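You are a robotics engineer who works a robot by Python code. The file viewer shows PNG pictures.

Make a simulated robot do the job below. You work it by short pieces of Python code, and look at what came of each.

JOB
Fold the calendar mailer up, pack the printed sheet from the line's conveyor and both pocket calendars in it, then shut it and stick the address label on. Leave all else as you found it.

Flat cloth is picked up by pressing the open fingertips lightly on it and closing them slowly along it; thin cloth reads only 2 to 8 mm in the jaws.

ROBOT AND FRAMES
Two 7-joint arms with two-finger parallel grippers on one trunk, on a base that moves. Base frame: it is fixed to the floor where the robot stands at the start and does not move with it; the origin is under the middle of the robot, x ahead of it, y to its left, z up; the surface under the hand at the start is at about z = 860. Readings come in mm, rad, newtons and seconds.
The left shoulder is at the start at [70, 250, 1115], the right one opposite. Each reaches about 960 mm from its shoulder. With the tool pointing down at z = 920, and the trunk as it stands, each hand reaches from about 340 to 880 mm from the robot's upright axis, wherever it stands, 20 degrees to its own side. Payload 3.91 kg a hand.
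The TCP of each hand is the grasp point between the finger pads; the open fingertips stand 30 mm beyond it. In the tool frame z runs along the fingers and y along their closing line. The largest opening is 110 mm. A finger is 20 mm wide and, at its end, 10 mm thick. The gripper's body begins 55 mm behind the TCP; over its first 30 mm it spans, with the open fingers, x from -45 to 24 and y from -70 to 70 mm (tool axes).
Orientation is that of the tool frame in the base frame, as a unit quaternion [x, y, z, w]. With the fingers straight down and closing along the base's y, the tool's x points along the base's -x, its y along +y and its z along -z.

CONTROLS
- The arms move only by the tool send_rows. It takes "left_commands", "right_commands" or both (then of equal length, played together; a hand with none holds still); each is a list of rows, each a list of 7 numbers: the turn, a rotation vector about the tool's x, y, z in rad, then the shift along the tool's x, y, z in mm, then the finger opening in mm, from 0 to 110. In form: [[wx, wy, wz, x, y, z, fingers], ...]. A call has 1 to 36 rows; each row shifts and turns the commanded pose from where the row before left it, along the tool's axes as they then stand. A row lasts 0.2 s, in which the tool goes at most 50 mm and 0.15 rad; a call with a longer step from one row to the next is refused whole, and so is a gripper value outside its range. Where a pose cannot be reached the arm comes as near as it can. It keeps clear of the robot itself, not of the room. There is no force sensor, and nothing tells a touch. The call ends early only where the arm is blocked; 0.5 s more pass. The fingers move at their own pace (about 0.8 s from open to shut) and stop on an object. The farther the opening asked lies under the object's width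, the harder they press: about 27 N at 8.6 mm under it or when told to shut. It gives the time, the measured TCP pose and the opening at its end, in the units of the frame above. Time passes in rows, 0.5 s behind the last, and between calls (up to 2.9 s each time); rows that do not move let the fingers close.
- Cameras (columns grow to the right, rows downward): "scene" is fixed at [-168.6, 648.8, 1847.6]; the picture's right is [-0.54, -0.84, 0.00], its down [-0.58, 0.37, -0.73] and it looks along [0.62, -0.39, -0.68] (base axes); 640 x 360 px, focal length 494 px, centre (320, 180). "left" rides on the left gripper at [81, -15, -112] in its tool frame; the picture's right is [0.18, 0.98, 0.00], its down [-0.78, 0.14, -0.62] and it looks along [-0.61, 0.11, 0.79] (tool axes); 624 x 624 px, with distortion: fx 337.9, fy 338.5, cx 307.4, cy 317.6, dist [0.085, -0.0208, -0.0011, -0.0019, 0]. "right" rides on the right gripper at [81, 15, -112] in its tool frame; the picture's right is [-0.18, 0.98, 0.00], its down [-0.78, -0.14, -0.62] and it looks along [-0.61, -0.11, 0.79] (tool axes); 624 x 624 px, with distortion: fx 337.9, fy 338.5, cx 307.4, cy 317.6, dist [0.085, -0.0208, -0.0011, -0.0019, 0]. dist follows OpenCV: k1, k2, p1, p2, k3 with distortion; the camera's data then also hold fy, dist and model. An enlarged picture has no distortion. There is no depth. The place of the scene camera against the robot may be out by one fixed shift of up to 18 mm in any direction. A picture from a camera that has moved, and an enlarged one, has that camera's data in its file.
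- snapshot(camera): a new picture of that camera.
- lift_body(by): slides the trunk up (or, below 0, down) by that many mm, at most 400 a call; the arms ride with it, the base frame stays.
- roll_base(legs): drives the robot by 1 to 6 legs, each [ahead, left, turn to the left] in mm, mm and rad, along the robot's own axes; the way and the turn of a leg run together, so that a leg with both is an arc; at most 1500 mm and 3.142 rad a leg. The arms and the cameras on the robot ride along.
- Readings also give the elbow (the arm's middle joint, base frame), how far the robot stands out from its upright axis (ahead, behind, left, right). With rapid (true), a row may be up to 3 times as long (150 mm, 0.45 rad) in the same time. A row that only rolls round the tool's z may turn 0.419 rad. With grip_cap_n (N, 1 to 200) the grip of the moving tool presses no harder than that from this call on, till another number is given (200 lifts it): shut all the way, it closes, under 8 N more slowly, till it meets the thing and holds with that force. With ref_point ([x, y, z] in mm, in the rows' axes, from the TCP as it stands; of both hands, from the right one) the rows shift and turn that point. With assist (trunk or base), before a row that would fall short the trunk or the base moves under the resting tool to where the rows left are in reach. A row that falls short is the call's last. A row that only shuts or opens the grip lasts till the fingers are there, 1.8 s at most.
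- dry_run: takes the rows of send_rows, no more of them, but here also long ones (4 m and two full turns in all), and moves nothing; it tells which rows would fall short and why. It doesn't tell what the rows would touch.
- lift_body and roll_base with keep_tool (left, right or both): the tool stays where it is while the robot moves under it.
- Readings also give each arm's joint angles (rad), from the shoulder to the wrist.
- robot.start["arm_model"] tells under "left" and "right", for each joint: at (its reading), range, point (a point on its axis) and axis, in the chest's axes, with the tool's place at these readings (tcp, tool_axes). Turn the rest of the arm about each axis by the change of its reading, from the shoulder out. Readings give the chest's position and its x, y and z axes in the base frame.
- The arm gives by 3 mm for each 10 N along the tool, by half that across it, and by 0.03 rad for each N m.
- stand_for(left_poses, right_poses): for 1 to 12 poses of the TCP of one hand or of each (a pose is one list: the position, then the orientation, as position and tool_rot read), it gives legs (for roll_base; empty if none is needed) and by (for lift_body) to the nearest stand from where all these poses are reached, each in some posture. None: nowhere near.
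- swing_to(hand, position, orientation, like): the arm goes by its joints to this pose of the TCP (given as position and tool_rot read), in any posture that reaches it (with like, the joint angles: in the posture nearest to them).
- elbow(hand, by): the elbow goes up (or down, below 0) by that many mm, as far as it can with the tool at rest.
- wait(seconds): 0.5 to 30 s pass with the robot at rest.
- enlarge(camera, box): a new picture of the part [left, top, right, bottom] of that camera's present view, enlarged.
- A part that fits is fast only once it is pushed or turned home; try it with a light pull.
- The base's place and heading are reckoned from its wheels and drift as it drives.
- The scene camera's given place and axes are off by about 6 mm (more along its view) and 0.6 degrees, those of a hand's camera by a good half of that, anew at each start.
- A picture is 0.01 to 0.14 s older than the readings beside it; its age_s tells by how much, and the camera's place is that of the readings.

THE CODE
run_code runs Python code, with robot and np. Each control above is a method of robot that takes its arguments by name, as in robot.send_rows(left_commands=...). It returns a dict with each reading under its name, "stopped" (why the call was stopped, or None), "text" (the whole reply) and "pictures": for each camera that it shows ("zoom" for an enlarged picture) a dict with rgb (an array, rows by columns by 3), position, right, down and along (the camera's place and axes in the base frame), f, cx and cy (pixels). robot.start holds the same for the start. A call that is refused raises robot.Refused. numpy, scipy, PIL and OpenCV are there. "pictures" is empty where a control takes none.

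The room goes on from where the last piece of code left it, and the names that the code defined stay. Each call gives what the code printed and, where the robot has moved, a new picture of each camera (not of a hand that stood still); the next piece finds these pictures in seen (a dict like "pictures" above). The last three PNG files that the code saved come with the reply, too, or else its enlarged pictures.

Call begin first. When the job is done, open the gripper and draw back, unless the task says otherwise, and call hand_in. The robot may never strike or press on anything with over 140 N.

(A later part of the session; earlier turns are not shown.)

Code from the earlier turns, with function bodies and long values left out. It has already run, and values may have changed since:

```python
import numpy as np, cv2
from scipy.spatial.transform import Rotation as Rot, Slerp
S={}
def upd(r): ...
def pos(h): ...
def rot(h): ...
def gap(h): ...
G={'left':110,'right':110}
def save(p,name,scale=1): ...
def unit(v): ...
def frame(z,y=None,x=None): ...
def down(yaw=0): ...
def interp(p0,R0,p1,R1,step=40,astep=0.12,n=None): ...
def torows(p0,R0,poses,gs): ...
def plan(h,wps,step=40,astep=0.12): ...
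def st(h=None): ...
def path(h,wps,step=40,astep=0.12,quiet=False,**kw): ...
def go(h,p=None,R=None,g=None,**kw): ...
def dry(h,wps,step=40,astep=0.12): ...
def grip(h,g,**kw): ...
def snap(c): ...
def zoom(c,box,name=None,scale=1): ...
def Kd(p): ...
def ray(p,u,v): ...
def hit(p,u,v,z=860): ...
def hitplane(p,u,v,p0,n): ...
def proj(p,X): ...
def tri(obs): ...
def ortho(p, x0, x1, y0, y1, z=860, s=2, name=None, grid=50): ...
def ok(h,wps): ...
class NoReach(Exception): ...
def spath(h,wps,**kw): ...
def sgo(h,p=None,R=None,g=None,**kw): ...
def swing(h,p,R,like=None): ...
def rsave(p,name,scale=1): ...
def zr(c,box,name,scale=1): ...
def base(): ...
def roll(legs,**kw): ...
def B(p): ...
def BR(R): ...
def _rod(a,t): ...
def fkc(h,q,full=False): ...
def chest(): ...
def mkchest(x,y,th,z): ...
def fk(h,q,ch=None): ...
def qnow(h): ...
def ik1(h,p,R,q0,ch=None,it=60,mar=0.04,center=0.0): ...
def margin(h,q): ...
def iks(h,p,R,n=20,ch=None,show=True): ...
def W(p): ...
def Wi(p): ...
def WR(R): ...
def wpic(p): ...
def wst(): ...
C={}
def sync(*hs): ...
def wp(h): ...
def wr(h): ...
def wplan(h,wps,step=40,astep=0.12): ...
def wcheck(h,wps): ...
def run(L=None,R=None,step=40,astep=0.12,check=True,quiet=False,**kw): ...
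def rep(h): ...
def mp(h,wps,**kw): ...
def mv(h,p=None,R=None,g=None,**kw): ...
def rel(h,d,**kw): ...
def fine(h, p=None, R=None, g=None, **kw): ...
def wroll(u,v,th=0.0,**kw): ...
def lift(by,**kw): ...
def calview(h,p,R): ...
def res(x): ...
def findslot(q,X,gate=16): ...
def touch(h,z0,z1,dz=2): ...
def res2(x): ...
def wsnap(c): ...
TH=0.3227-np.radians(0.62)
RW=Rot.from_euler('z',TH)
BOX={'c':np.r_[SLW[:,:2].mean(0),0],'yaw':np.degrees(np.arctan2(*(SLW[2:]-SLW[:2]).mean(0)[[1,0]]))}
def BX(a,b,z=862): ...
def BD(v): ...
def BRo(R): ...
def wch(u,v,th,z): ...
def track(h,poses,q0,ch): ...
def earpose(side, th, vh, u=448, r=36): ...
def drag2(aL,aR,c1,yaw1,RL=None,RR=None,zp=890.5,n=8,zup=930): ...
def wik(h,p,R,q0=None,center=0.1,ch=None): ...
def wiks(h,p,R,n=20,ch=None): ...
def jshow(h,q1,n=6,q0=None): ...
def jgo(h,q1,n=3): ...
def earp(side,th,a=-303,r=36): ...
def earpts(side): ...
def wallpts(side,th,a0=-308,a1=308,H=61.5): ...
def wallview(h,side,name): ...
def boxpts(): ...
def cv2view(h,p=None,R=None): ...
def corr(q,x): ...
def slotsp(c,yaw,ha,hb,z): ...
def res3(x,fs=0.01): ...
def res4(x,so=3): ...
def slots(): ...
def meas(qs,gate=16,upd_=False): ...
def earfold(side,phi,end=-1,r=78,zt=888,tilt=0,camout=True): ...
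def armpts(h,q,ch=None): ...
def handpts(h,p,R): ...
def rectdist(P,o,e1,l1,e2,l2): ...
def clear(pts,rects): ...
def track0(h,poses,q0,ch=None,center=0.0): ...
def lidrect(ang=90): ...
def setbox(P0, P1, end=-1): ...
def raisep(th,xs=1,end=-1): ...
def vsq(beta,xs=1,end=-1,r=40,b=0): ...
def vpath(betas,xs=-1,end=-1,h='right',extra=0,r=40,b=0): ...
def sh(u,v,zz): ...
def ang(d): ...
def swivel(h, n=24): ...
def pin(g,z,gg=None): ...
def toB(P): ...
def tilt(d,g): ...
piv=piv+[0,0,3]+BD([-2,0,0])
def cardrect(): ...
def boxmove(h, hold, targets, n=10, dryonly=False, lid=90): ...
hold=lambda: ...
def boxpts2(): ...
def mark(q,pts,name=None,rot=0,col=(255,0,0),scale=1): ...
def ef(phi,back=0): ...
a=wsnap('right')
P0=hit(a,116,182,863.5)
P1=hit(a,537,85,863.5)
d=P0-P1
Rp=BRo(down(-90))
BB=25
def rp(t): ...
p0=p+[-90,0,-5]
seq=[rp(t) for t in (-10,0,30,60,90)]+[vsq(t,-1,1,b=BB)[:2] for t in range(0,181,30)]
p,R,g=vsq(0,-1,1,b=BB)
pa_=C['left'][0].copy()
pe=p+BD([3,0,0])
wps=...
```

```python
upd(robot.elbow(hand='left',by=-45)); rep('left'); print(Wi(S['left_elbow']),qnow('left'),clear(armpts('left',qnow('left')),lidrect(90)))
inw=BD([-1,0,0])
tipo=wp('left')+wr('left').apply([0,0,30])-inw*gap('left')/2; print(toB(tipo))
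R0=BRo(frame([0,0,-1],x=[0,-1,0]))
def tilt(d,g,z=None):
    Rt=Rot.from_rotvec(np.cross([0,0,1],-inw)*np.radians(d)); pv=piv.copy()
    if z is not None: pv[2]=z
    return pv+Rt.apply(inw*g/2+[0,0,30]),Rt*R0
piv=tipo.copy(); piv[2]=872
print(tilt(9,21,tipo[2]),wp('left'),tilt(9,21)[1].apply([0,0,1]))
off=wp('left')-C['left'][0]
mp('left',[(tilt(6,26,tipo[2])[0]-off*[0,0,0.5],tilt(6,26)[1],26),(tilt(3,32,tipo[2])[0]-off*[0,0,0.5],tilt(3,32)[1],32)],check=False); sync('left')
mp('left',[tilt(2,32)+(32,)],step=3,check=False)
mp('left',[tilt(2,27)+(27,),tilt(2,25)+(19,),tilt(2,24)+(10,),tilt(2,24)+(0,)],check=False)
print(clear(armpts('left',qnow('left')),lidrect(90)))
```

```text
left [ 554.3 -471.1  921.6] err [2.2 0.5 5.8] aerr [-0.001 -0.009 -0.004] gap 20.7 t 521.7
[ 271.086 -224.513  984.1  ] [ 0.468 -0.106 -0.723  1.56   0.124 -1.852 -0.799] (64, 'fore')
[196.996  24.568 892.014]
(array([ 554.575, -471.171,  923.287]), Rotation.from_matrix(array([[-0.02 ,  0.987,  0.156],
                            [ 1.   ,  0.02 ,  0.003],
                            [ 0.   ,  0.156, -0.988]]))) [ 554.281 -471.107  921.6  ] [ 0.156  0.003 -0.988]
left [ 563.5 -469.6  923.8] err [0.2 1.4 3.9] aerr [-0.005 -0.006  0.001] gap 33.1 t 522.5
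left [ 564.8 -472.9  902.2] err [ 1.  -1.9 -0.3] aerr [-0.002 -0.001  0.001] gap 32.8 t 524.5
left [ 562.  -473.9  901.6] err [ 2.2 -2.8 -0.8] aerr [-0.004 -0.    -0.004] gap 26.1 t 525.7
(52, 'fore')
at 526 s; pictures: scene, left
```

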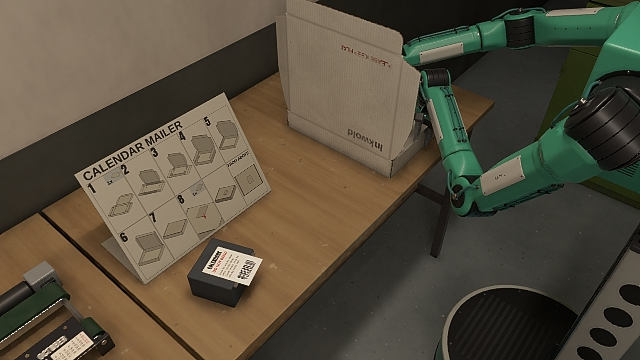

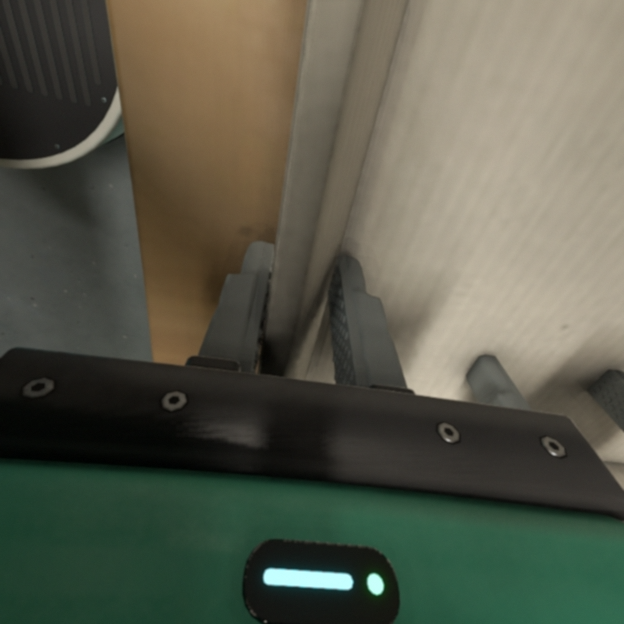

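```python
for cyc in range(6):
    out=[]
    for d in (0,3,6,9,12,8,4,0,-2):
        if d>0 and d>np.degrees(np.arctan(max(gap('left')-9,0)/52))+1.5: continue
        mv('left',*tilt(d,gap('left')),check=False,quiet=True); e=wp('left')-C['left'][0]; out.append((d,gap('left'),float(round(e[0],1)),float(round(e[2],1))))
        if e[2]>1.5: piv[2]+=0.8
        if gap('left')<10.3: break
    print(out)
    if gap('left')<10.3: break
rep('right'); zoom('left',[200,0,500,300],'a.png',1.2);
```

```text
[(0, 26.1, 0.2, -0.3), (3, 25.1, 1.1, -0.6), (6, 24.9, 1.2, -0.1), (9, 24.5, 1.5, -0.4), (12, 24.0, 1.4, -0.5), (8, 23.9, 1.1, 2.2), (4, 23.6, 0.2, 2.6), (0, 23.8, -0.1, 2.7), (-2, 23.8, -1.1, 2.2)]
[(0, 22.6, -0.4, 1.6), (3, 21.1, -0.3, -0.3), (6, 20.1, -0.0, -0.0), (9, 19.4, 1.0, 0.8), (12, 18.5, 0.4, 0.1), (8, 18.1, 0.9, 1.6), (4, 17.9, -0.0, 0.4), (0, 18.3, -0.6, 1.1), (-2, 18.3, 0.5, 1.5)]
[(0, 17.1, -0.9, 0.8), (3, 16.6, 0.5, 2.3), (6, 16.5, 1.6, -0.9), (9, 16.2, 0.5, -0.9), (8, 16.2, 0.3, -0.7), (4, 16.2, 0.3, 0.3), (0, 16.3, 0.8, 0.2), (-2, 17.1, -0.4, 1.1)]
[(0, 16.0, 0.2, 0.1), (3, 14.1, 0.0, 1.2), (6, 12.5, 1.3, -0.5), (4, 12.2, 1.2, -0.2), (0, 12.3, 0.0, 0.3), (-2, 12.2, -0.2, 0.9)]
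[(0, 9.9, -0.8, 0.7)]
right [ 720.6 -525.8  892.5] err [ 0.7 -2.5  5.5] aerr [-0.002 -0.001 -0.001] gap 70.1 t 543.7
at 544 s; pictures: scene, left, a.png
```

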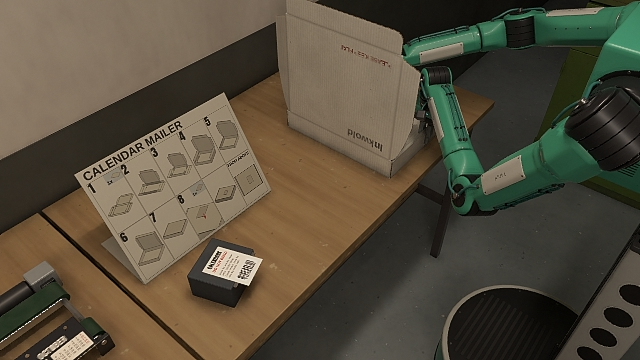

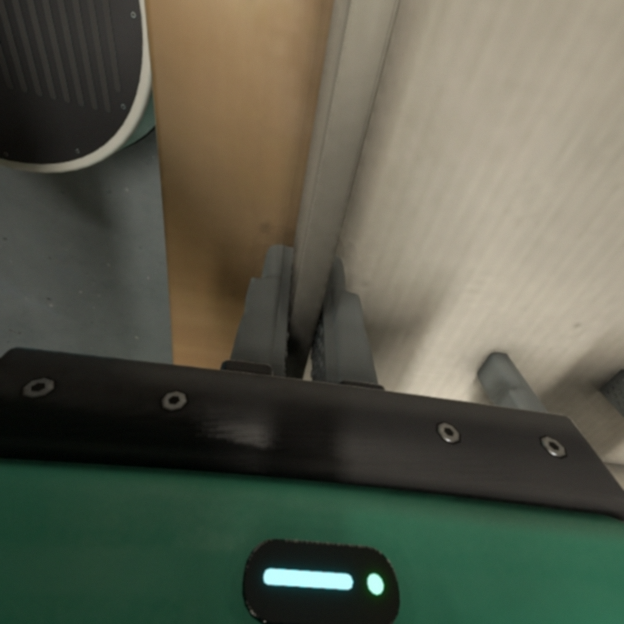

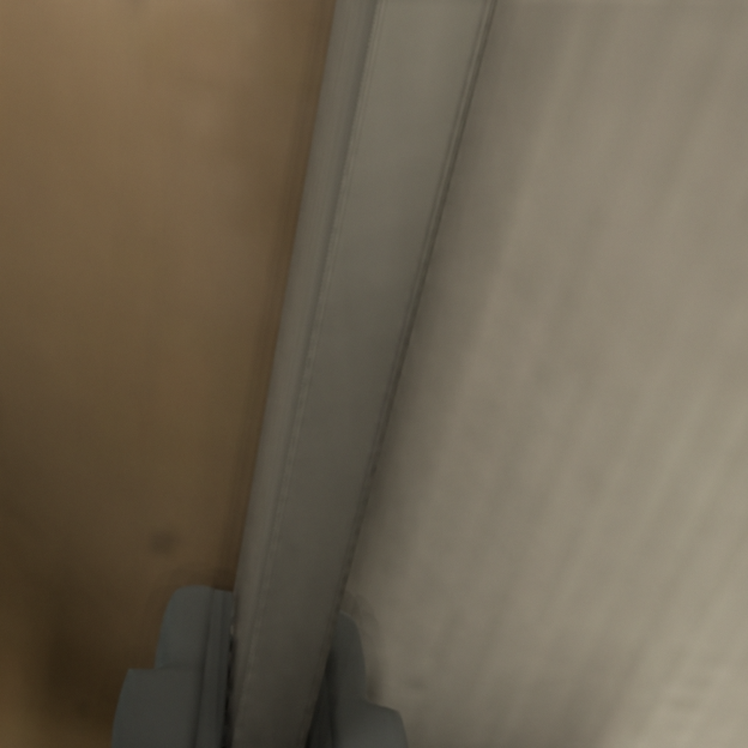

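```python
for d in (2,0,-2,0): mv('left',*tilt(d,9.3),check=False)
wallc=wp('left').copy()
mv('left',g=7,check=False); mv('left',g=10.5,check=False); mv('left',g=18,check=False); upd(robot.wait(seconds=1)); rep('left')
zoom('left',[200,0,500,300],'b.png',1.0)
mv('left',g=30,check=False,quiet=True); rel('left',[-2,0,66],step=15); sync('left')
print(clear(armpts('left',qnow('left')),lidrect(90)))
BOX['c']+=inw*(195-toB(wallc)[0]); print(BOX)
rel('right',[0,0,60],step=15); sync('right')
Rl=BRo(frame([0.3,0,-1],x=[-1,0,0]))
mv('right',BX(60,60,935),Rl,110); sync('right')
a=wsnap('right'); uv=proj(a,slots()[2])[0]; print(uv)
zr('right',[uv[0]-50,uv[1]-50,uv[0]+50,uv[1]+50],'a.png',1.3);
```

```text
left [ 553.7 -474.1  909.1] err [ 1.2 -2.9  0.6] aerr [ 0.005  0.014 -0.004] gap 9.4 t 544.2
left [ 554.  -474.1  909.1] err [ 0.4 -2.9  0.7] aerr [ 0.003 -0.01  -0.007] gap 9.3 t 544.6
left [ 554.5 -474.   909. ] err [-0.1 -2.8  0.8] aerr [ 0.005 -0.024 -0.005] gap 9.4 t 545.1
left [ 553.9 -474.   908.9] err [ 0.3 -2.8  0.5] aerr [ 0.004  0.001 -0.007] gap 8.6 t 545.7
left [ 554.1 -474.1  908. ] err [ 0.5 -2.9 -0.4] aerr [ 0.004  0.001 -0.007] gap 9.4 t 546.3
left [ 554.7 -473.4  906.2] err [ 1.1 -2.3 -2.2] aerr [ 0.006 -0.001 -0.004] gap 11.0 t 547.1
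left [ 552.  -474.3  907.5] err [-1.5 -3.1 -0.9] aerr [ 0.006 -0.001 -0.004] gap 17.7 t 547.7
left [ 552.3 -474.4  907.5] err [-1.3 -3.2 -0.9] aerr [ 0.006 -0.001 -0.004] gap 17.7 t 548.7
left [ 550.6 -472.9  973.6] err [-1.  -1.7 -0.8] aerr [ 0.007  0.    -0.004] gap 29.7 t 550.7
(26, 'fore')
{'c': array([ 748.277, -442.704,    0.   ]), 'yaw': np.float64(181.15154644532865)}
right [ 721.  -523.1  948.1] err [1.  0.2 1.1] aerr [ 0.002 -0.006 -0.001] gap 70.0 t 552.7
right [ 690.8 -504.   933.2] err [ 1.3 -0.1 -1.8] aerr [-0.002 -0.002  0.001] gap 110.0 t 555.9
[364.706 329.606]
at 556 s; pictures: scene, right, left, b.png, a.png
```

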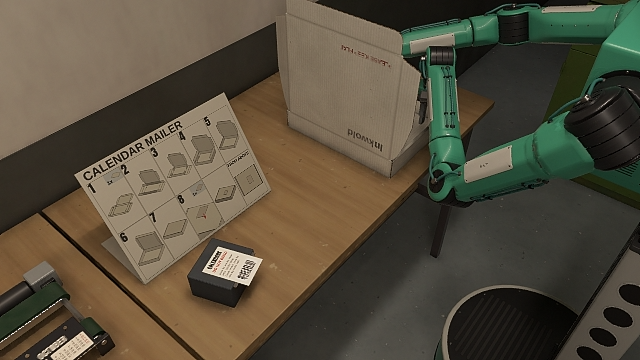

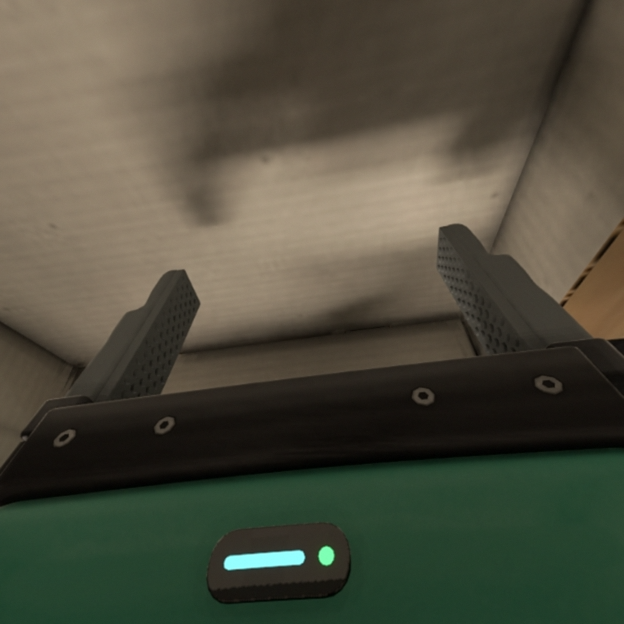

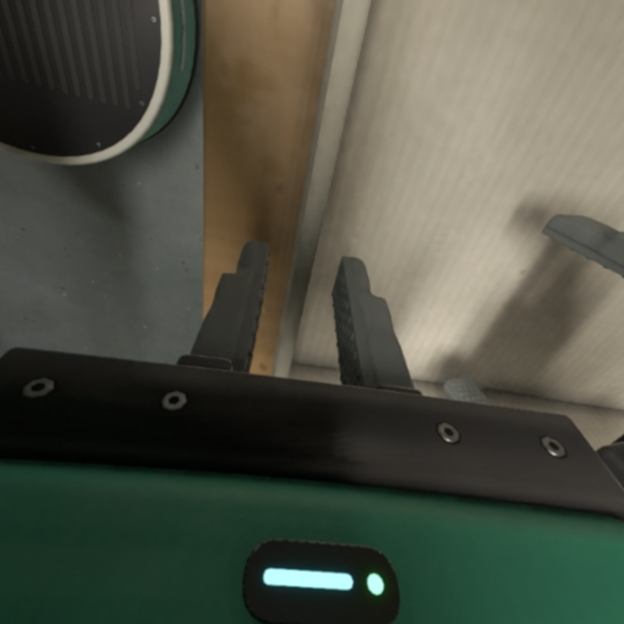

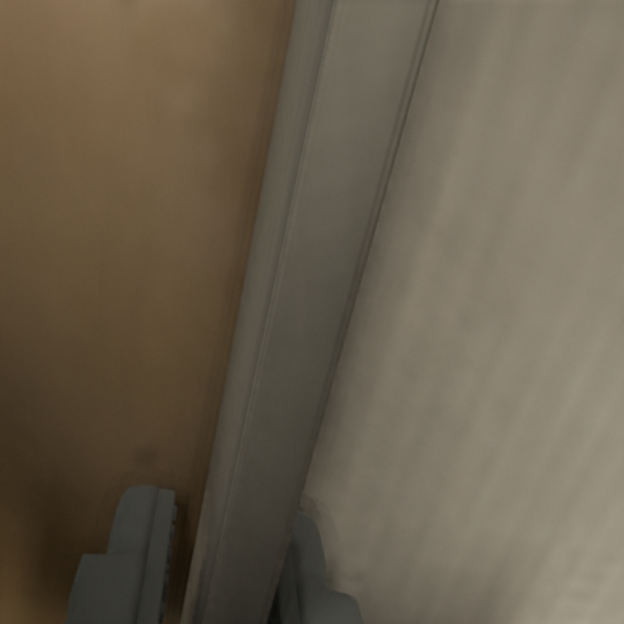

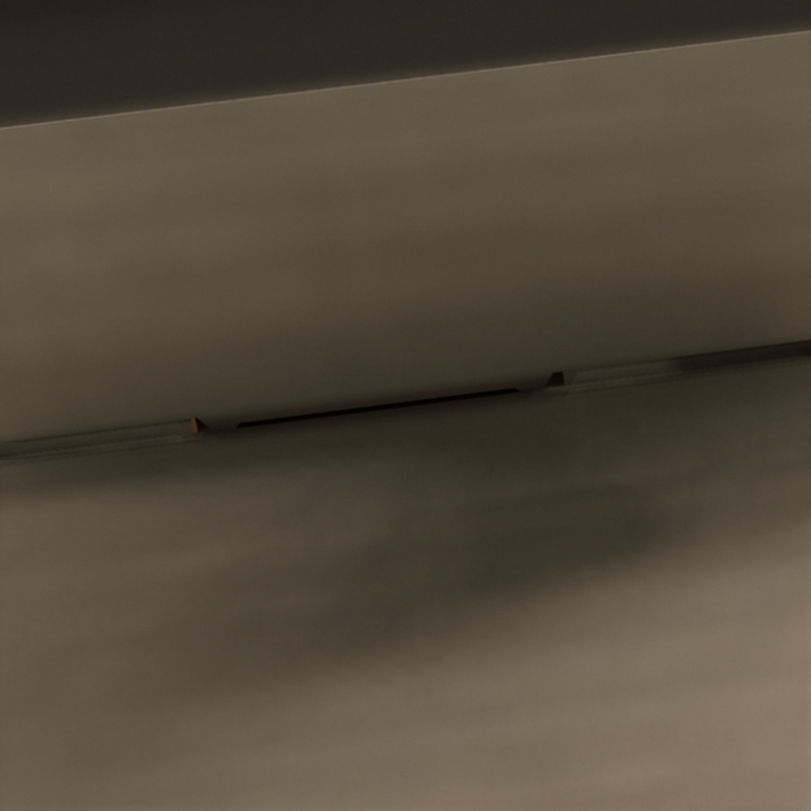

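```python
R=BRo(frame([-0.1,0,-1],x=[0,-1,0])); tip=BX(194,45,928)
fine('left',tip+[0,0,16]-30*R.apply([0,0,1]),R,0)
print(clear(armpts('left',qnow('left')),lidrect(90)))
for dz in (1,-3,-6): mv('left',tip+[0,0,dz]-30*R.apply([0,0,1]),R,step=4,check=False)
rel('left',[0,0,30],step=8,check=False); sync('left')
zr('right',[uv[0]-50,uv[1]-50,uv[0]+50,uv[1]+50],'a.png',1.0)
mp('left',[([420,-440,1000],frame([0.3,0,-1],x=[0,1,0])),([390,-100,1050],frame([0.3,0,-1],x=[0,1,0]))],quiet=True)
mp('right',[(BX(60,60,1040),None),([560,-520,1150],down(90)),([520,-500,1200],down(0))],quiet=True); sync()
a=wsnap('right'); rsave(a,'b.png',1.4); wst()
```

```text
left [ 553.  -492.1  974. ] err [ 0.7 -0.5  0.1] aerr [-0.003  0.004 -0.001] gap 0.0 t 557.2
(40, 'fore')
left [ 553.4 -492.4  959.2] err [ 1.2 -0.7  0.3] aerr [-0.003  0.004 -0.001] gap 0.0 t 558.3
left [ 553.6 -491.9  956.7] err [ 1.3 -0.2  1.8] aerr [-0.002  0.002 -0.001] gap 0.0 t 558.8
left [ 553.4 -492.   956.5] err [ 1.2 -0.3  4.6] aerr [-0.007 -0.001 -0.001] gap 0.0 t 559.3
left [ 554.1 -491.2  981.5] err [ 1.9  0.4 -0.4] aerr [-0.006  0.004 -0.004] gap 0.0 t 560.3
DRY: left hand would fall short: row 2 (row 2: joint 4 at its end (1 is at the shoulder); short by 62.0 mm and 0.0 rad; the last pose is in reach with the trunk moved by 50.0 mm; with assist the robot looks for a place from which the rows are in reach)
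Traceback (most recent call last):
  File "code100", line 8, in <module>
    mp('left',[([420,-440,1000],frame([0.3,0,-1],x=[0,1,0])),([390,-100,1050],frame([0.3,0,-1],x=[0,1,0]))],quiet=True)
    ~~^^^^^^^^^^^^^^^^^^^^^^^^^^^^^^^^^^^^^^^^^^^^^^^^^^^^^^^^^^^^^^^^^^^^^^^^^^^^^^^^^^^^^^^^^^^^^^^^^^^^^^^^^^^^^^^^^
NoReach
at 560 s; pictures: scene, left, a.png
```

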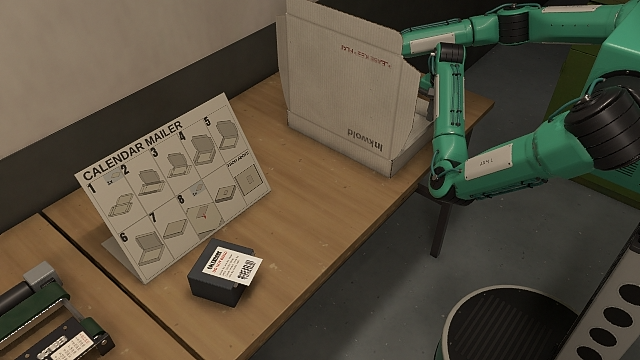

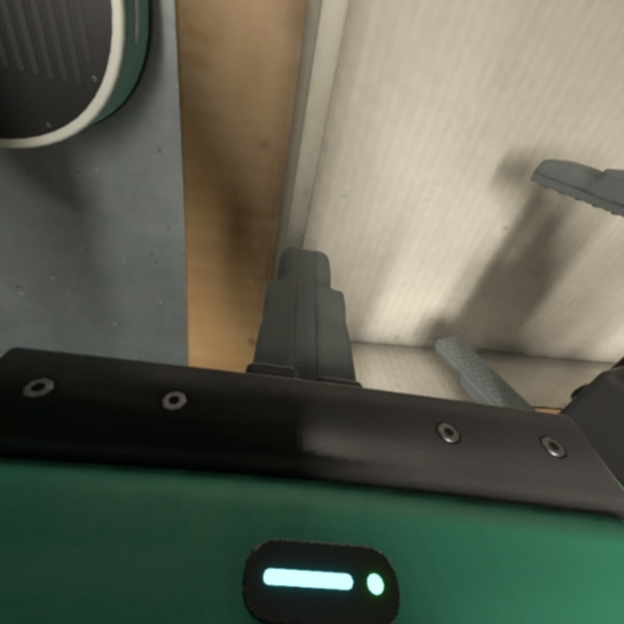

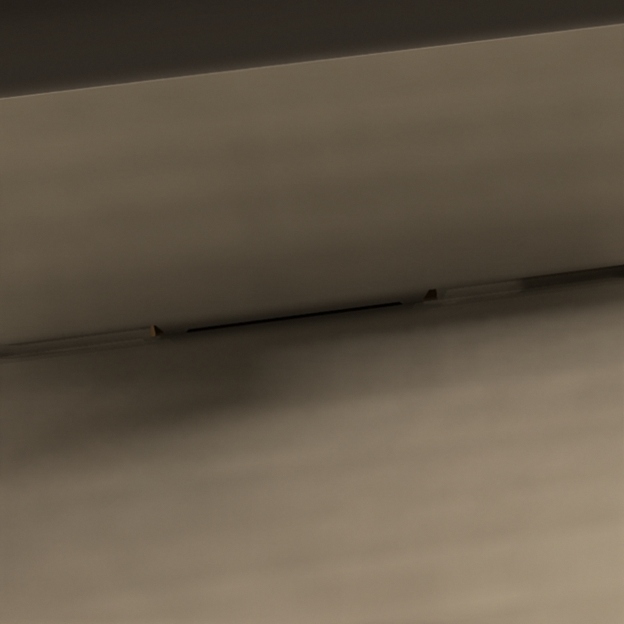

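```python
mv('left',[470,-470,1030],frame([0.3,0,-1],x=[0,1,0]),quiet=True)
mp('right',[(BX(60,60,1040),None),([600,-640,1080],down(120))],quiet=True); sync()
print(clear(armpts('left',qnow('left')),lidrect(90)),clear(armpts('right',qnow('right')),lidrect(90)))
wroll(-200,-400); lift(130); wst()
def rb(p):
    b=base(); return Wi(B(p))
def rR(R): return RW.inv()*BR(R)
zc=S['chest position'][2]
Rtr=frame([1,0,-0.35],x=[0,0,1])
QT={}
for h,s in (('left',1),('right',-1)):
    QT[h]=wik(h,rb([560,s*250,zc-330]),rR(Rtr),[0.05,0.1,-0.2,2.0,-0.3,-0.6,-2.3],center=0.0); print(h,QT[h]); jshow(h,QT[h],4)
```

```text
(60, 'fore') (290, 'body')
base W [-189.592 -400.022] -0.002
chest z 1463.5
left [ 265.256 -450.842 1158.3  ] z [ 0.291  0.001 -0.957] y [ 0.957 -0.     0.291] gap 0.0 q [ 0.763  0.12  -1.145  1.965  0.518 -2.009 -0.239]
right [ 393.937 -620.723 1210.8  ] z [-0.001 -0.002 -1.   ] y [-0.867 -0.499  0.002] gap 110.0 q [ 1.332  0.775 -1.408  1.777  1.4   -1.599 -1.108]
base [-189.561 -399.927] -0.001878958637635153 chest z 1463.5
left [-0.074  0.419 -0.288  2.12  -0.24  -0.807 -2.497]
0 tcp [ 262. -452. 1160.] z [ 0.3   0.01 -0.95] elbow [ 161. -122. 1182.] wrist [ 206. -453. 1342.]
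1 tcp [ 310. -430. 1144.] z [ 0.43 -0.22 -0.88] elbow [  97.  -90. 1135.] wrist [ 229. -388. 1311.]
2 tcp [ 356. -362. 1132.] z [ 0.64 -0.26 -0.73] elbow [  25.  -58. 1104.] wrist [ 236. -313. 1270.]
3 tcp [ 380. -260. 1126.] z [ 0.83 -0.15 -0.54] elbow [ -52.  -25. 1091.] wrist [ 223. -232. 1229.]
4 tcp [ 371. -151. 1134.] z [ 0.94 -0.   -0.33] elbow [-129.    6. 1097.] wrist [ 192. -151. 1196.]
right [-0.071  0.414 -0.292  2.123 -0.247 -0.815 -2.501]
0 tcp [ 391. -621. 1213.] z [ 0.  0. -1.] elbow [ 170. -918. 1395.] wrist [ 391. -621. 1403.]
1 tcp [ 407. -547. 1166.] z [ 0.3   0.2  -0.93] elbow [ 149. -891. 1291.] wrist [ 350. -584. 1343.]
2 tcp [ 415. -516. 1152.] z [ 0.58  0.33 -0.75] elbow [  89. -863. 1196.] wrist [ 306. -579. 1293.]
3 tcp [ 410. -555. 1146.] z [ 0.82  0.26 -0.52] elbow [  -8. -835. 1126.] wrist [ 256. -604. 1245.]
4 tcp [ 370. -651. 1134.] z [ 0.94 -0.   -0.33] elbow [-129. -807. 1094.] wrist [ 191. -651. 1196.]
at 569 s; pictures: scene, right, left
```

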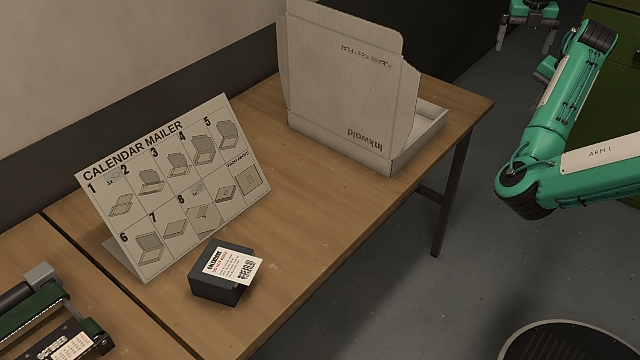

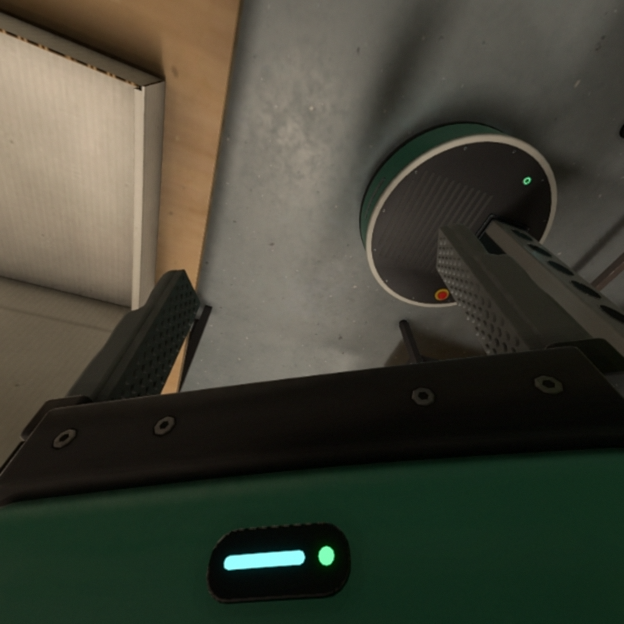

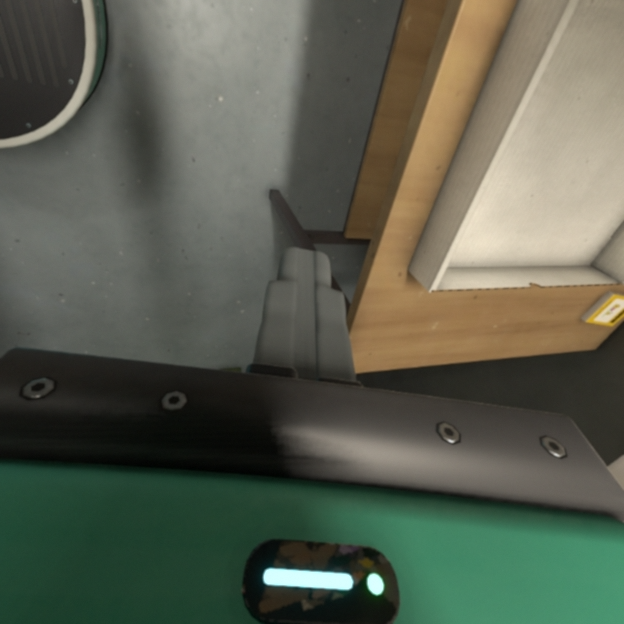

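```python
jgo('left',QT['left'],3); jgo('right',QT['right'],3)
run(L=[(None,None,110)],R=[(None,None,110)],check=False,quiet=True)
print(S['stands out'],Wi(S['left_elbow']),Wi(S['right_elbow']))
scene_box=snap('scene')
roll([[0,0,1.6]]); sync()
```

```text
left [ 370.  -151.7 1133.9] q [ 0.124  0.752 -0.648  2.131 -0.382 -0.941 -1.995]
right [ 370.8 -648.9 1135.2] q [ 0.126  0.75  -0.641  2.129 -0.374 -0.939 -2.009]
[595.0, 290.0, 600.0, 598.0] [ -67.91   116.561 1168.1  ] [ -73.206 -913.4   1164.6  ]
base [ -59.3   -440.2      1.891] t 584.2
at 584 s; pictures: scene, right, left
```

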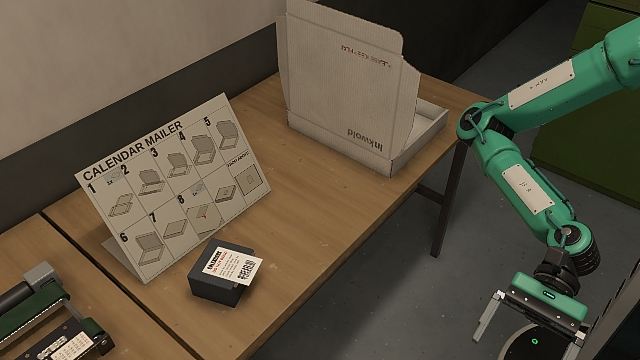

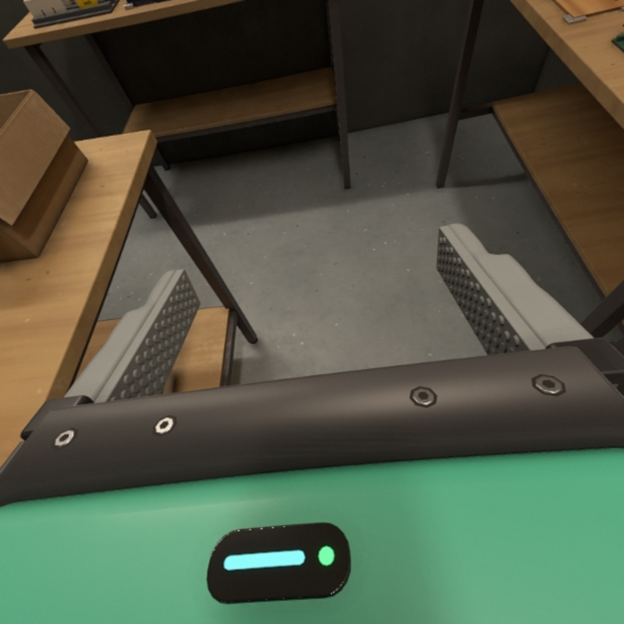

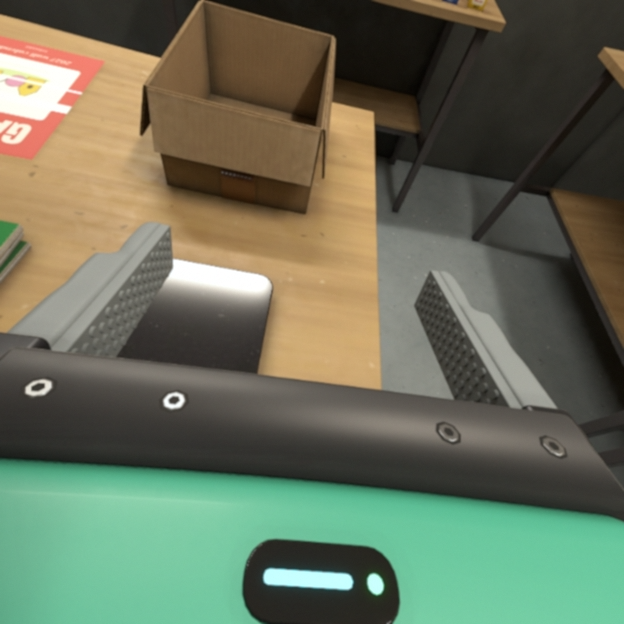

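```python
for h in ('left','right'): upd(robot.elbow(hand=h,by=-85))
print(S['stands out'],qnow('left'),qnow('right'),Wi(S['left_elbow']))
roll([[130,0,0]]); sync()
if max(S['stands out'][2:])<520:
    roll([[0,0,np.pi+TH-base()[2]]]); sync()
wst()
```

```text
[595.0, 290.0, 458.0, 453.0] [-0.091  0.354 -0.243  2.129 -0.208 -0.805 -2.597] [-0.093  0.346 -0.232  2.129 -0.201 -0.799 -2.616] [-579.049 -345.172 1087.8  ]
base [-102.    -313.7      1.891] t 588.2
base [-100.9   -314.1     -2.847] t 592.4
left [-758.754 -510.191 1134.1  ] z [-0.943  0.016 -0.334] y [ 0.017  1.    -0.   ] gap 109.7 q [-0.093  0.356 -0.243  2.131 -0.208 -0.805 -2.595]
right [-751.289  -10.579 1135.   ] z [-0.944  0.015 -0.331] y [0.014 1.    0.004] gap 110.0 q [-0.093  0.346 -0.234  2.133 -0.204 -0.801 -2.611]
base [-192.413 -267.986] -3.158878958637635 chest z 1463.1
at 592 s; pictures: scene, right, left
```

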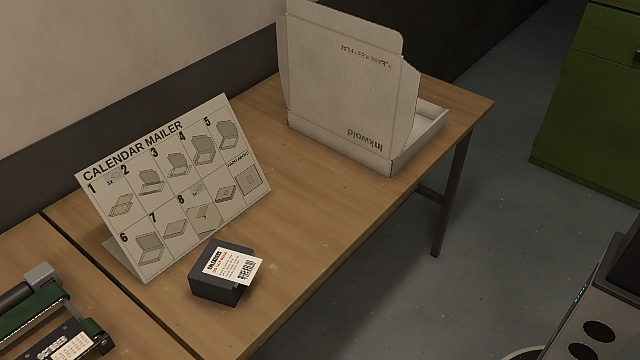

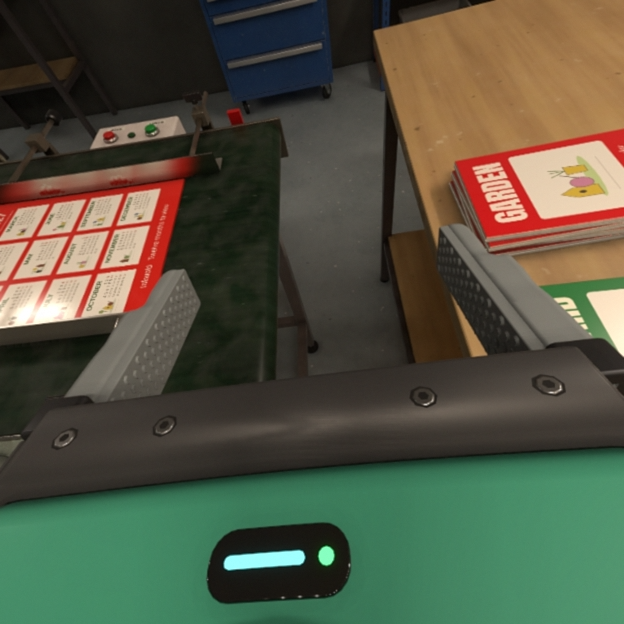

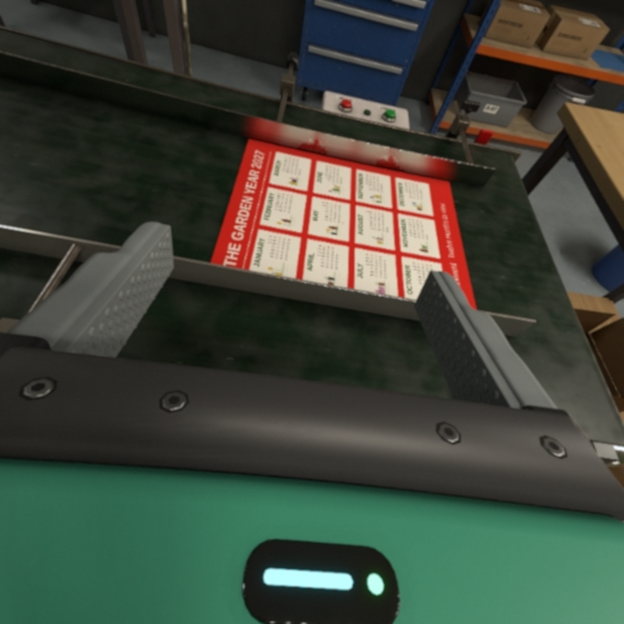

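```python
cl=wsnap('left'); cr=wsnap('right')
zoom('right',[80,80,290,220],'a.png',1.5)
zoom('right',[0,150,310,400],'b.png',1.5)
print('sheet far-right corner',tri([(cl,451,180),(cr,184.5,180)]))
print('green btn',tri([(cl,390,114),(cr,151.5,128)]))
print('rail end far top',tri([(cl,496,169),(cr,223,157)]))
print('belt corner',tri([(cl,516,157),(cr,281,121)]))
ortho(cr,-1450,-750,-650,250,z=900,s=1.3,name='c.png')
```

```text
sheet far-right corner (array([-1222.721,  -236.222,   904.264]), [2.1, 2.1])
green btn (array([-1413.907,  -328.865,   901.096]), [2.0, 2.0])
rail end far top (array([-1243.787,  -161.502,   921.647]), [4.1, 4.1])
belt corner (array([-1368.362,   -61.313,   889.122]), [2.8, 2.8])
at 592 s; pictures: a.png, b.png, c.png
```

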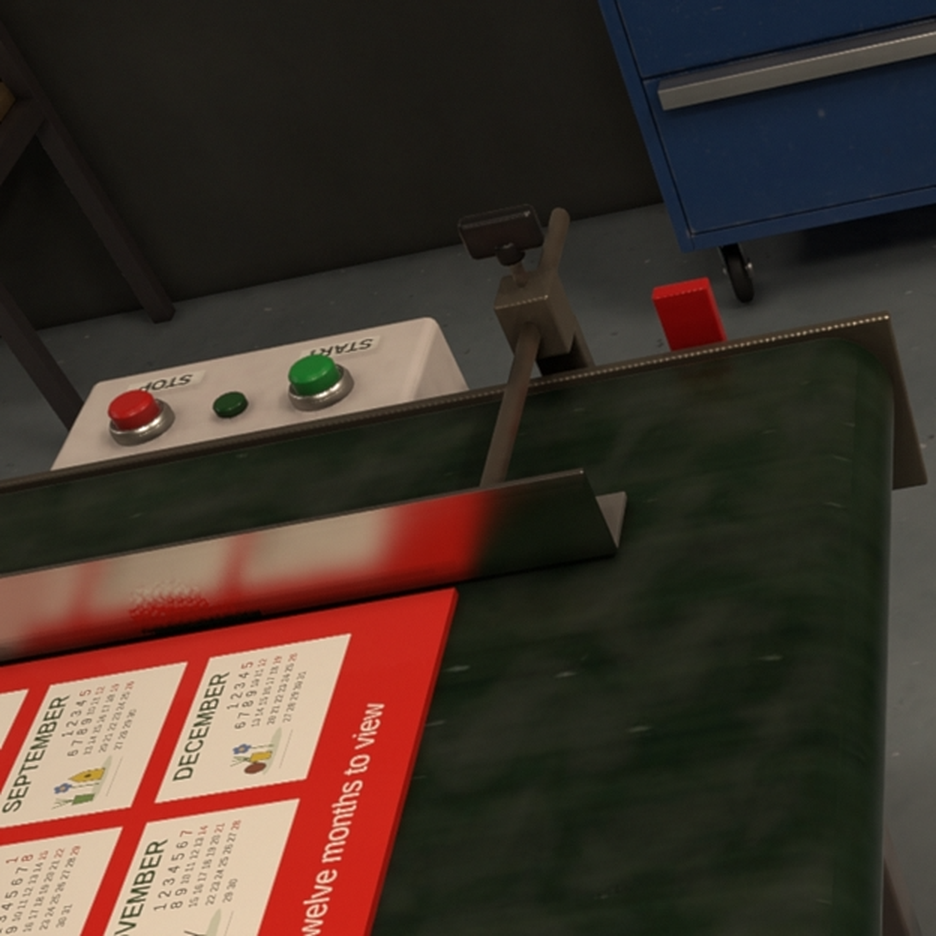

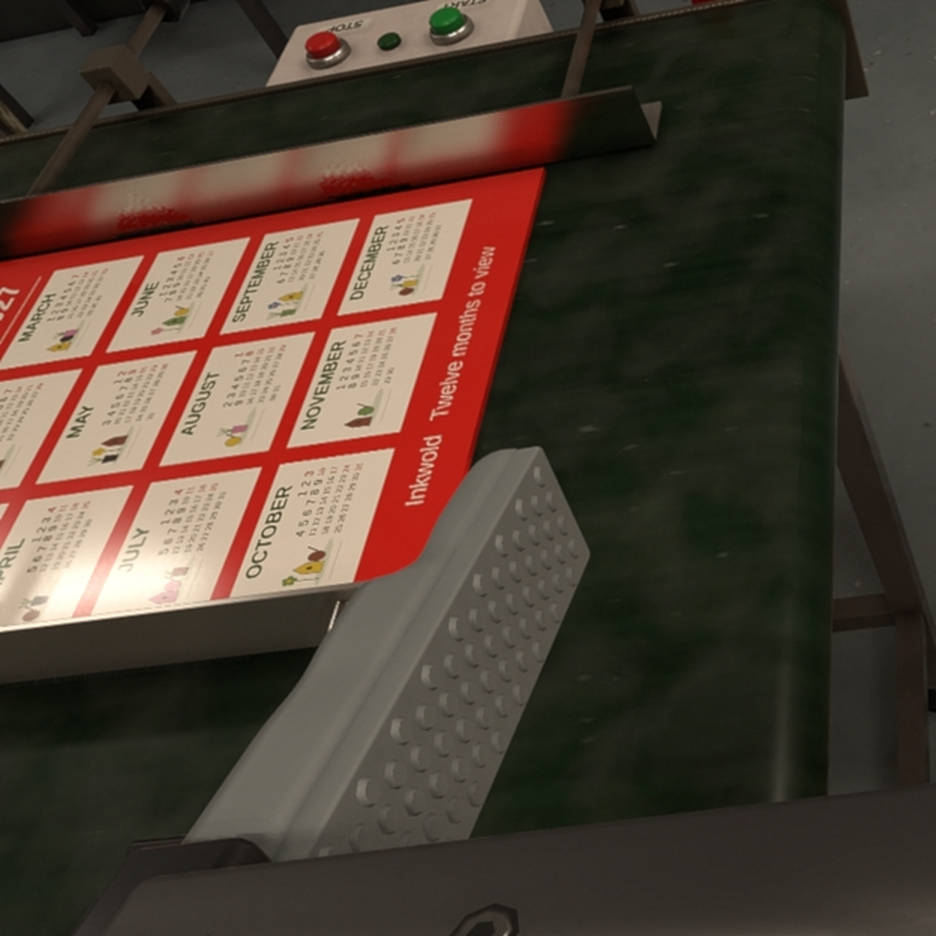

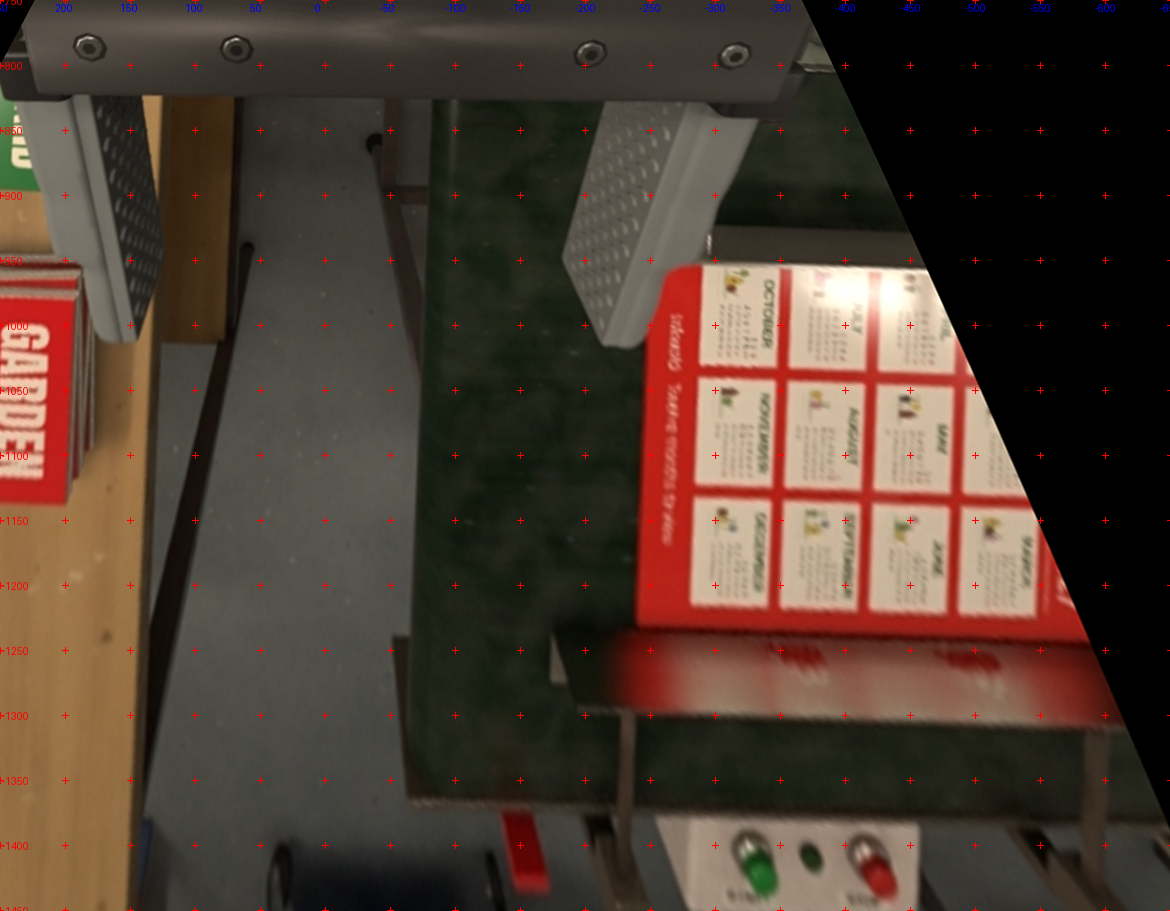

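```python
mv('left',[-640,-520,1200],frame([-0.6,-0.6,-0.5],x=[0,0,1]),quiet=True); sync('left')
c1=wsnap('left')
mv('right',[-720,-30,1130],frame([-0.6,-0.1,-0.8],x=[-1,0,0]),quiet=True); sync('right')
c2=wsnap('right')
ortho(c2,-1100,-500,-500,300,z=900,s=1.3,name='c.png')
```

```text
at 597 s; pictures: scene, right, left, c.png
```

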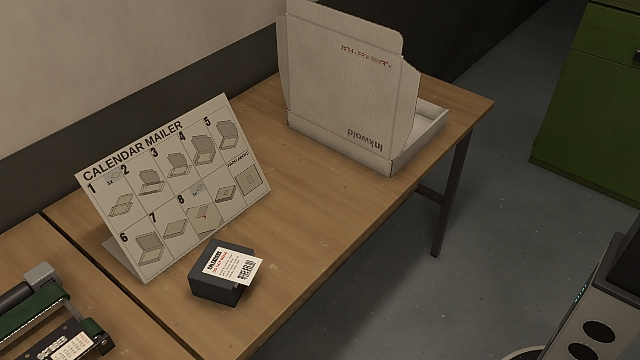

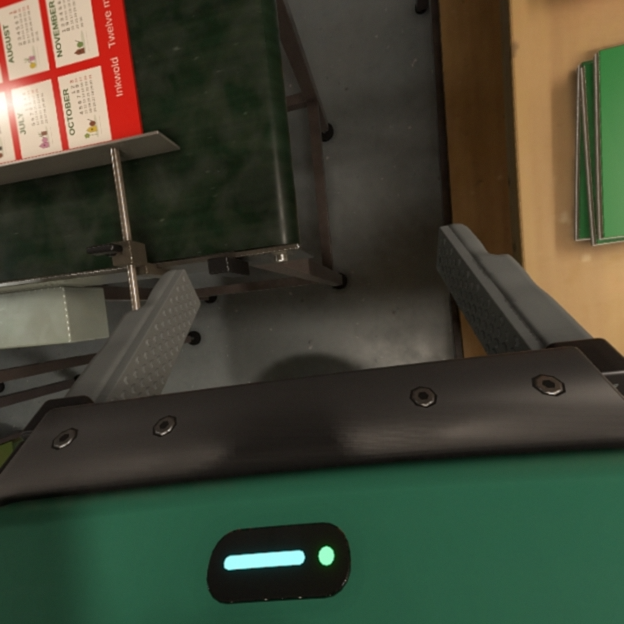

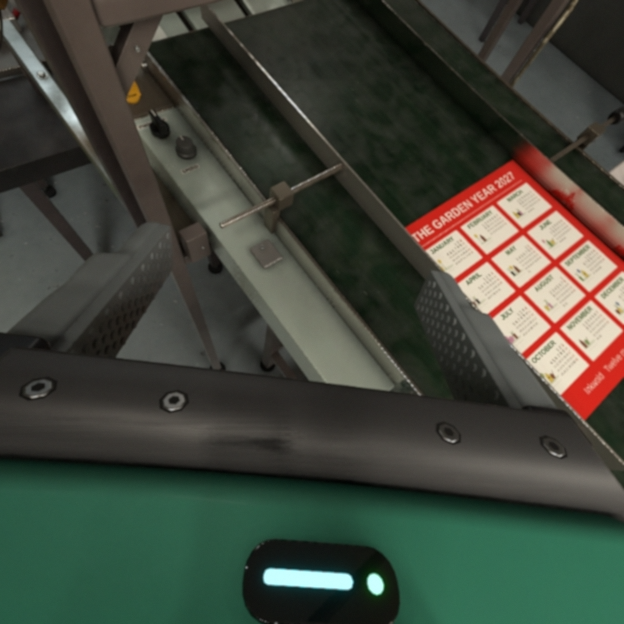

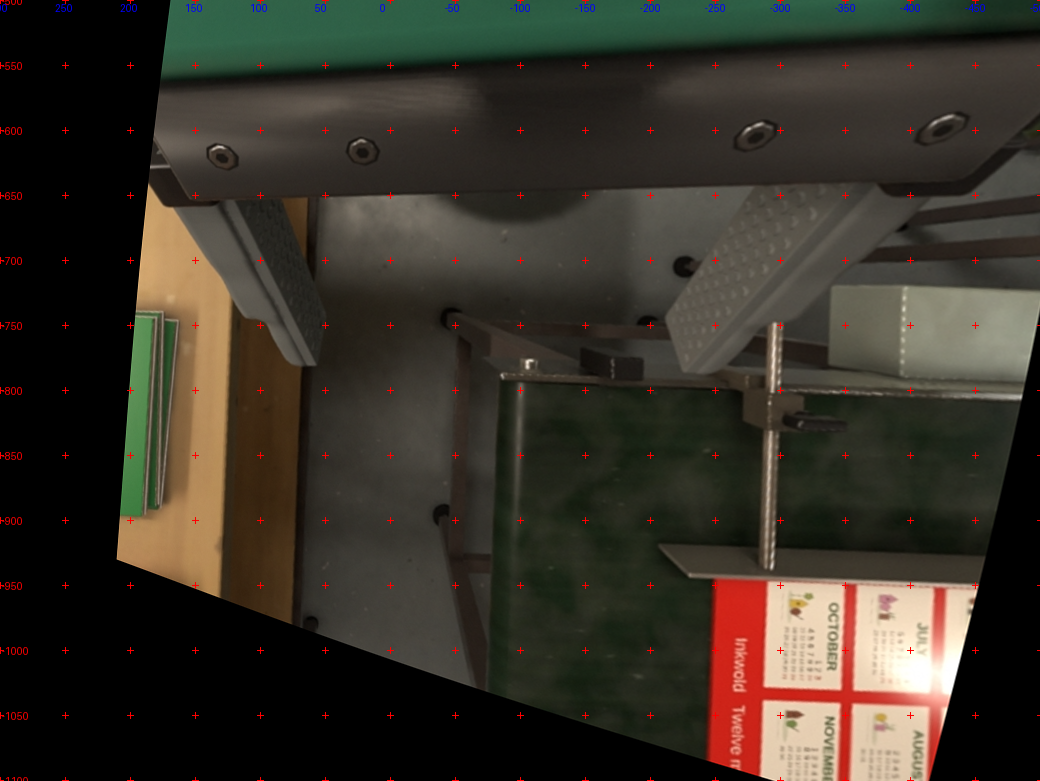

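```python
mv('left',[-700,-480,1200],frame([-1,0,-0.35],x=[0,0,1]),quiet=True)
mv('right',[-720,-30,1180],quiet=True)
wroll(-400,-230,np.pi); lift(-100); wst(); print(Wi(S['left_elbow']),Wi(S['right_elbow']),S['stands out'])
mv('right',[-1020,-200,1150],frame([-0.15,-0.1,-1],x=[0,1,0])); sync('right')
c3=wsnap('right'); ortho(c3,-1300,-850,-700,50,z=902,s=1.6,name='c.png'); wst()
```

```text
base W [-401.819 -233.781] -3.136
chest z 1363.7
left [-904.81  -457.428 1100.6  ] z [-0.943 -0.016 -0.332] y [-0.017  1.    -0.001] gap 109.7 q [-0.138  0.326 -0.284  2.386 -0.265 -1.028 -2.623]
right [-933.009   -3.581 1081.2  ] z [-0.594 -0.114 -0.797] y [-0.022  0.992 -0.126] gap 110.0 q [ 0.222  0.459 -0.279  2.255  0.38  -1.646 -2.574]
base [-401.819 -233.781] -3.135878958637635 chest z 1363.7
[-437.61  -606.162  984.6  ] [-574.673  191.789 1015.4  ] [556.0, 290.0, 446.0, 498.0]
right [-1017.9  -199.5  1150.4] err [2.1 0.5 0.4] aerr [ 0.004  0.001 -0.002] gap 110.0 t 607.6
left [-903.867 -460.044 1099.2  ] z [-0.942 -0.016 -0.335] y [-0.016  1.    -0.002] gap 109.7 q [-0.143  0.326 -0.284  2.386 -0.269 -1.025 -2.623]
right [-1017.915  -199.478  1150.4  ] z [-0.148 -0.094 -0.984] y [ 0.989 -0.001 -0.149] gap 110.0 q [ 0.934  0.173 -0.752  1.655  0.777 -2.005 -0.632]
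base [-401.819 -233.781] -3.135878958637635 chest z 1363.0
at 608 s; pictures: scene, right, left, c.png
```

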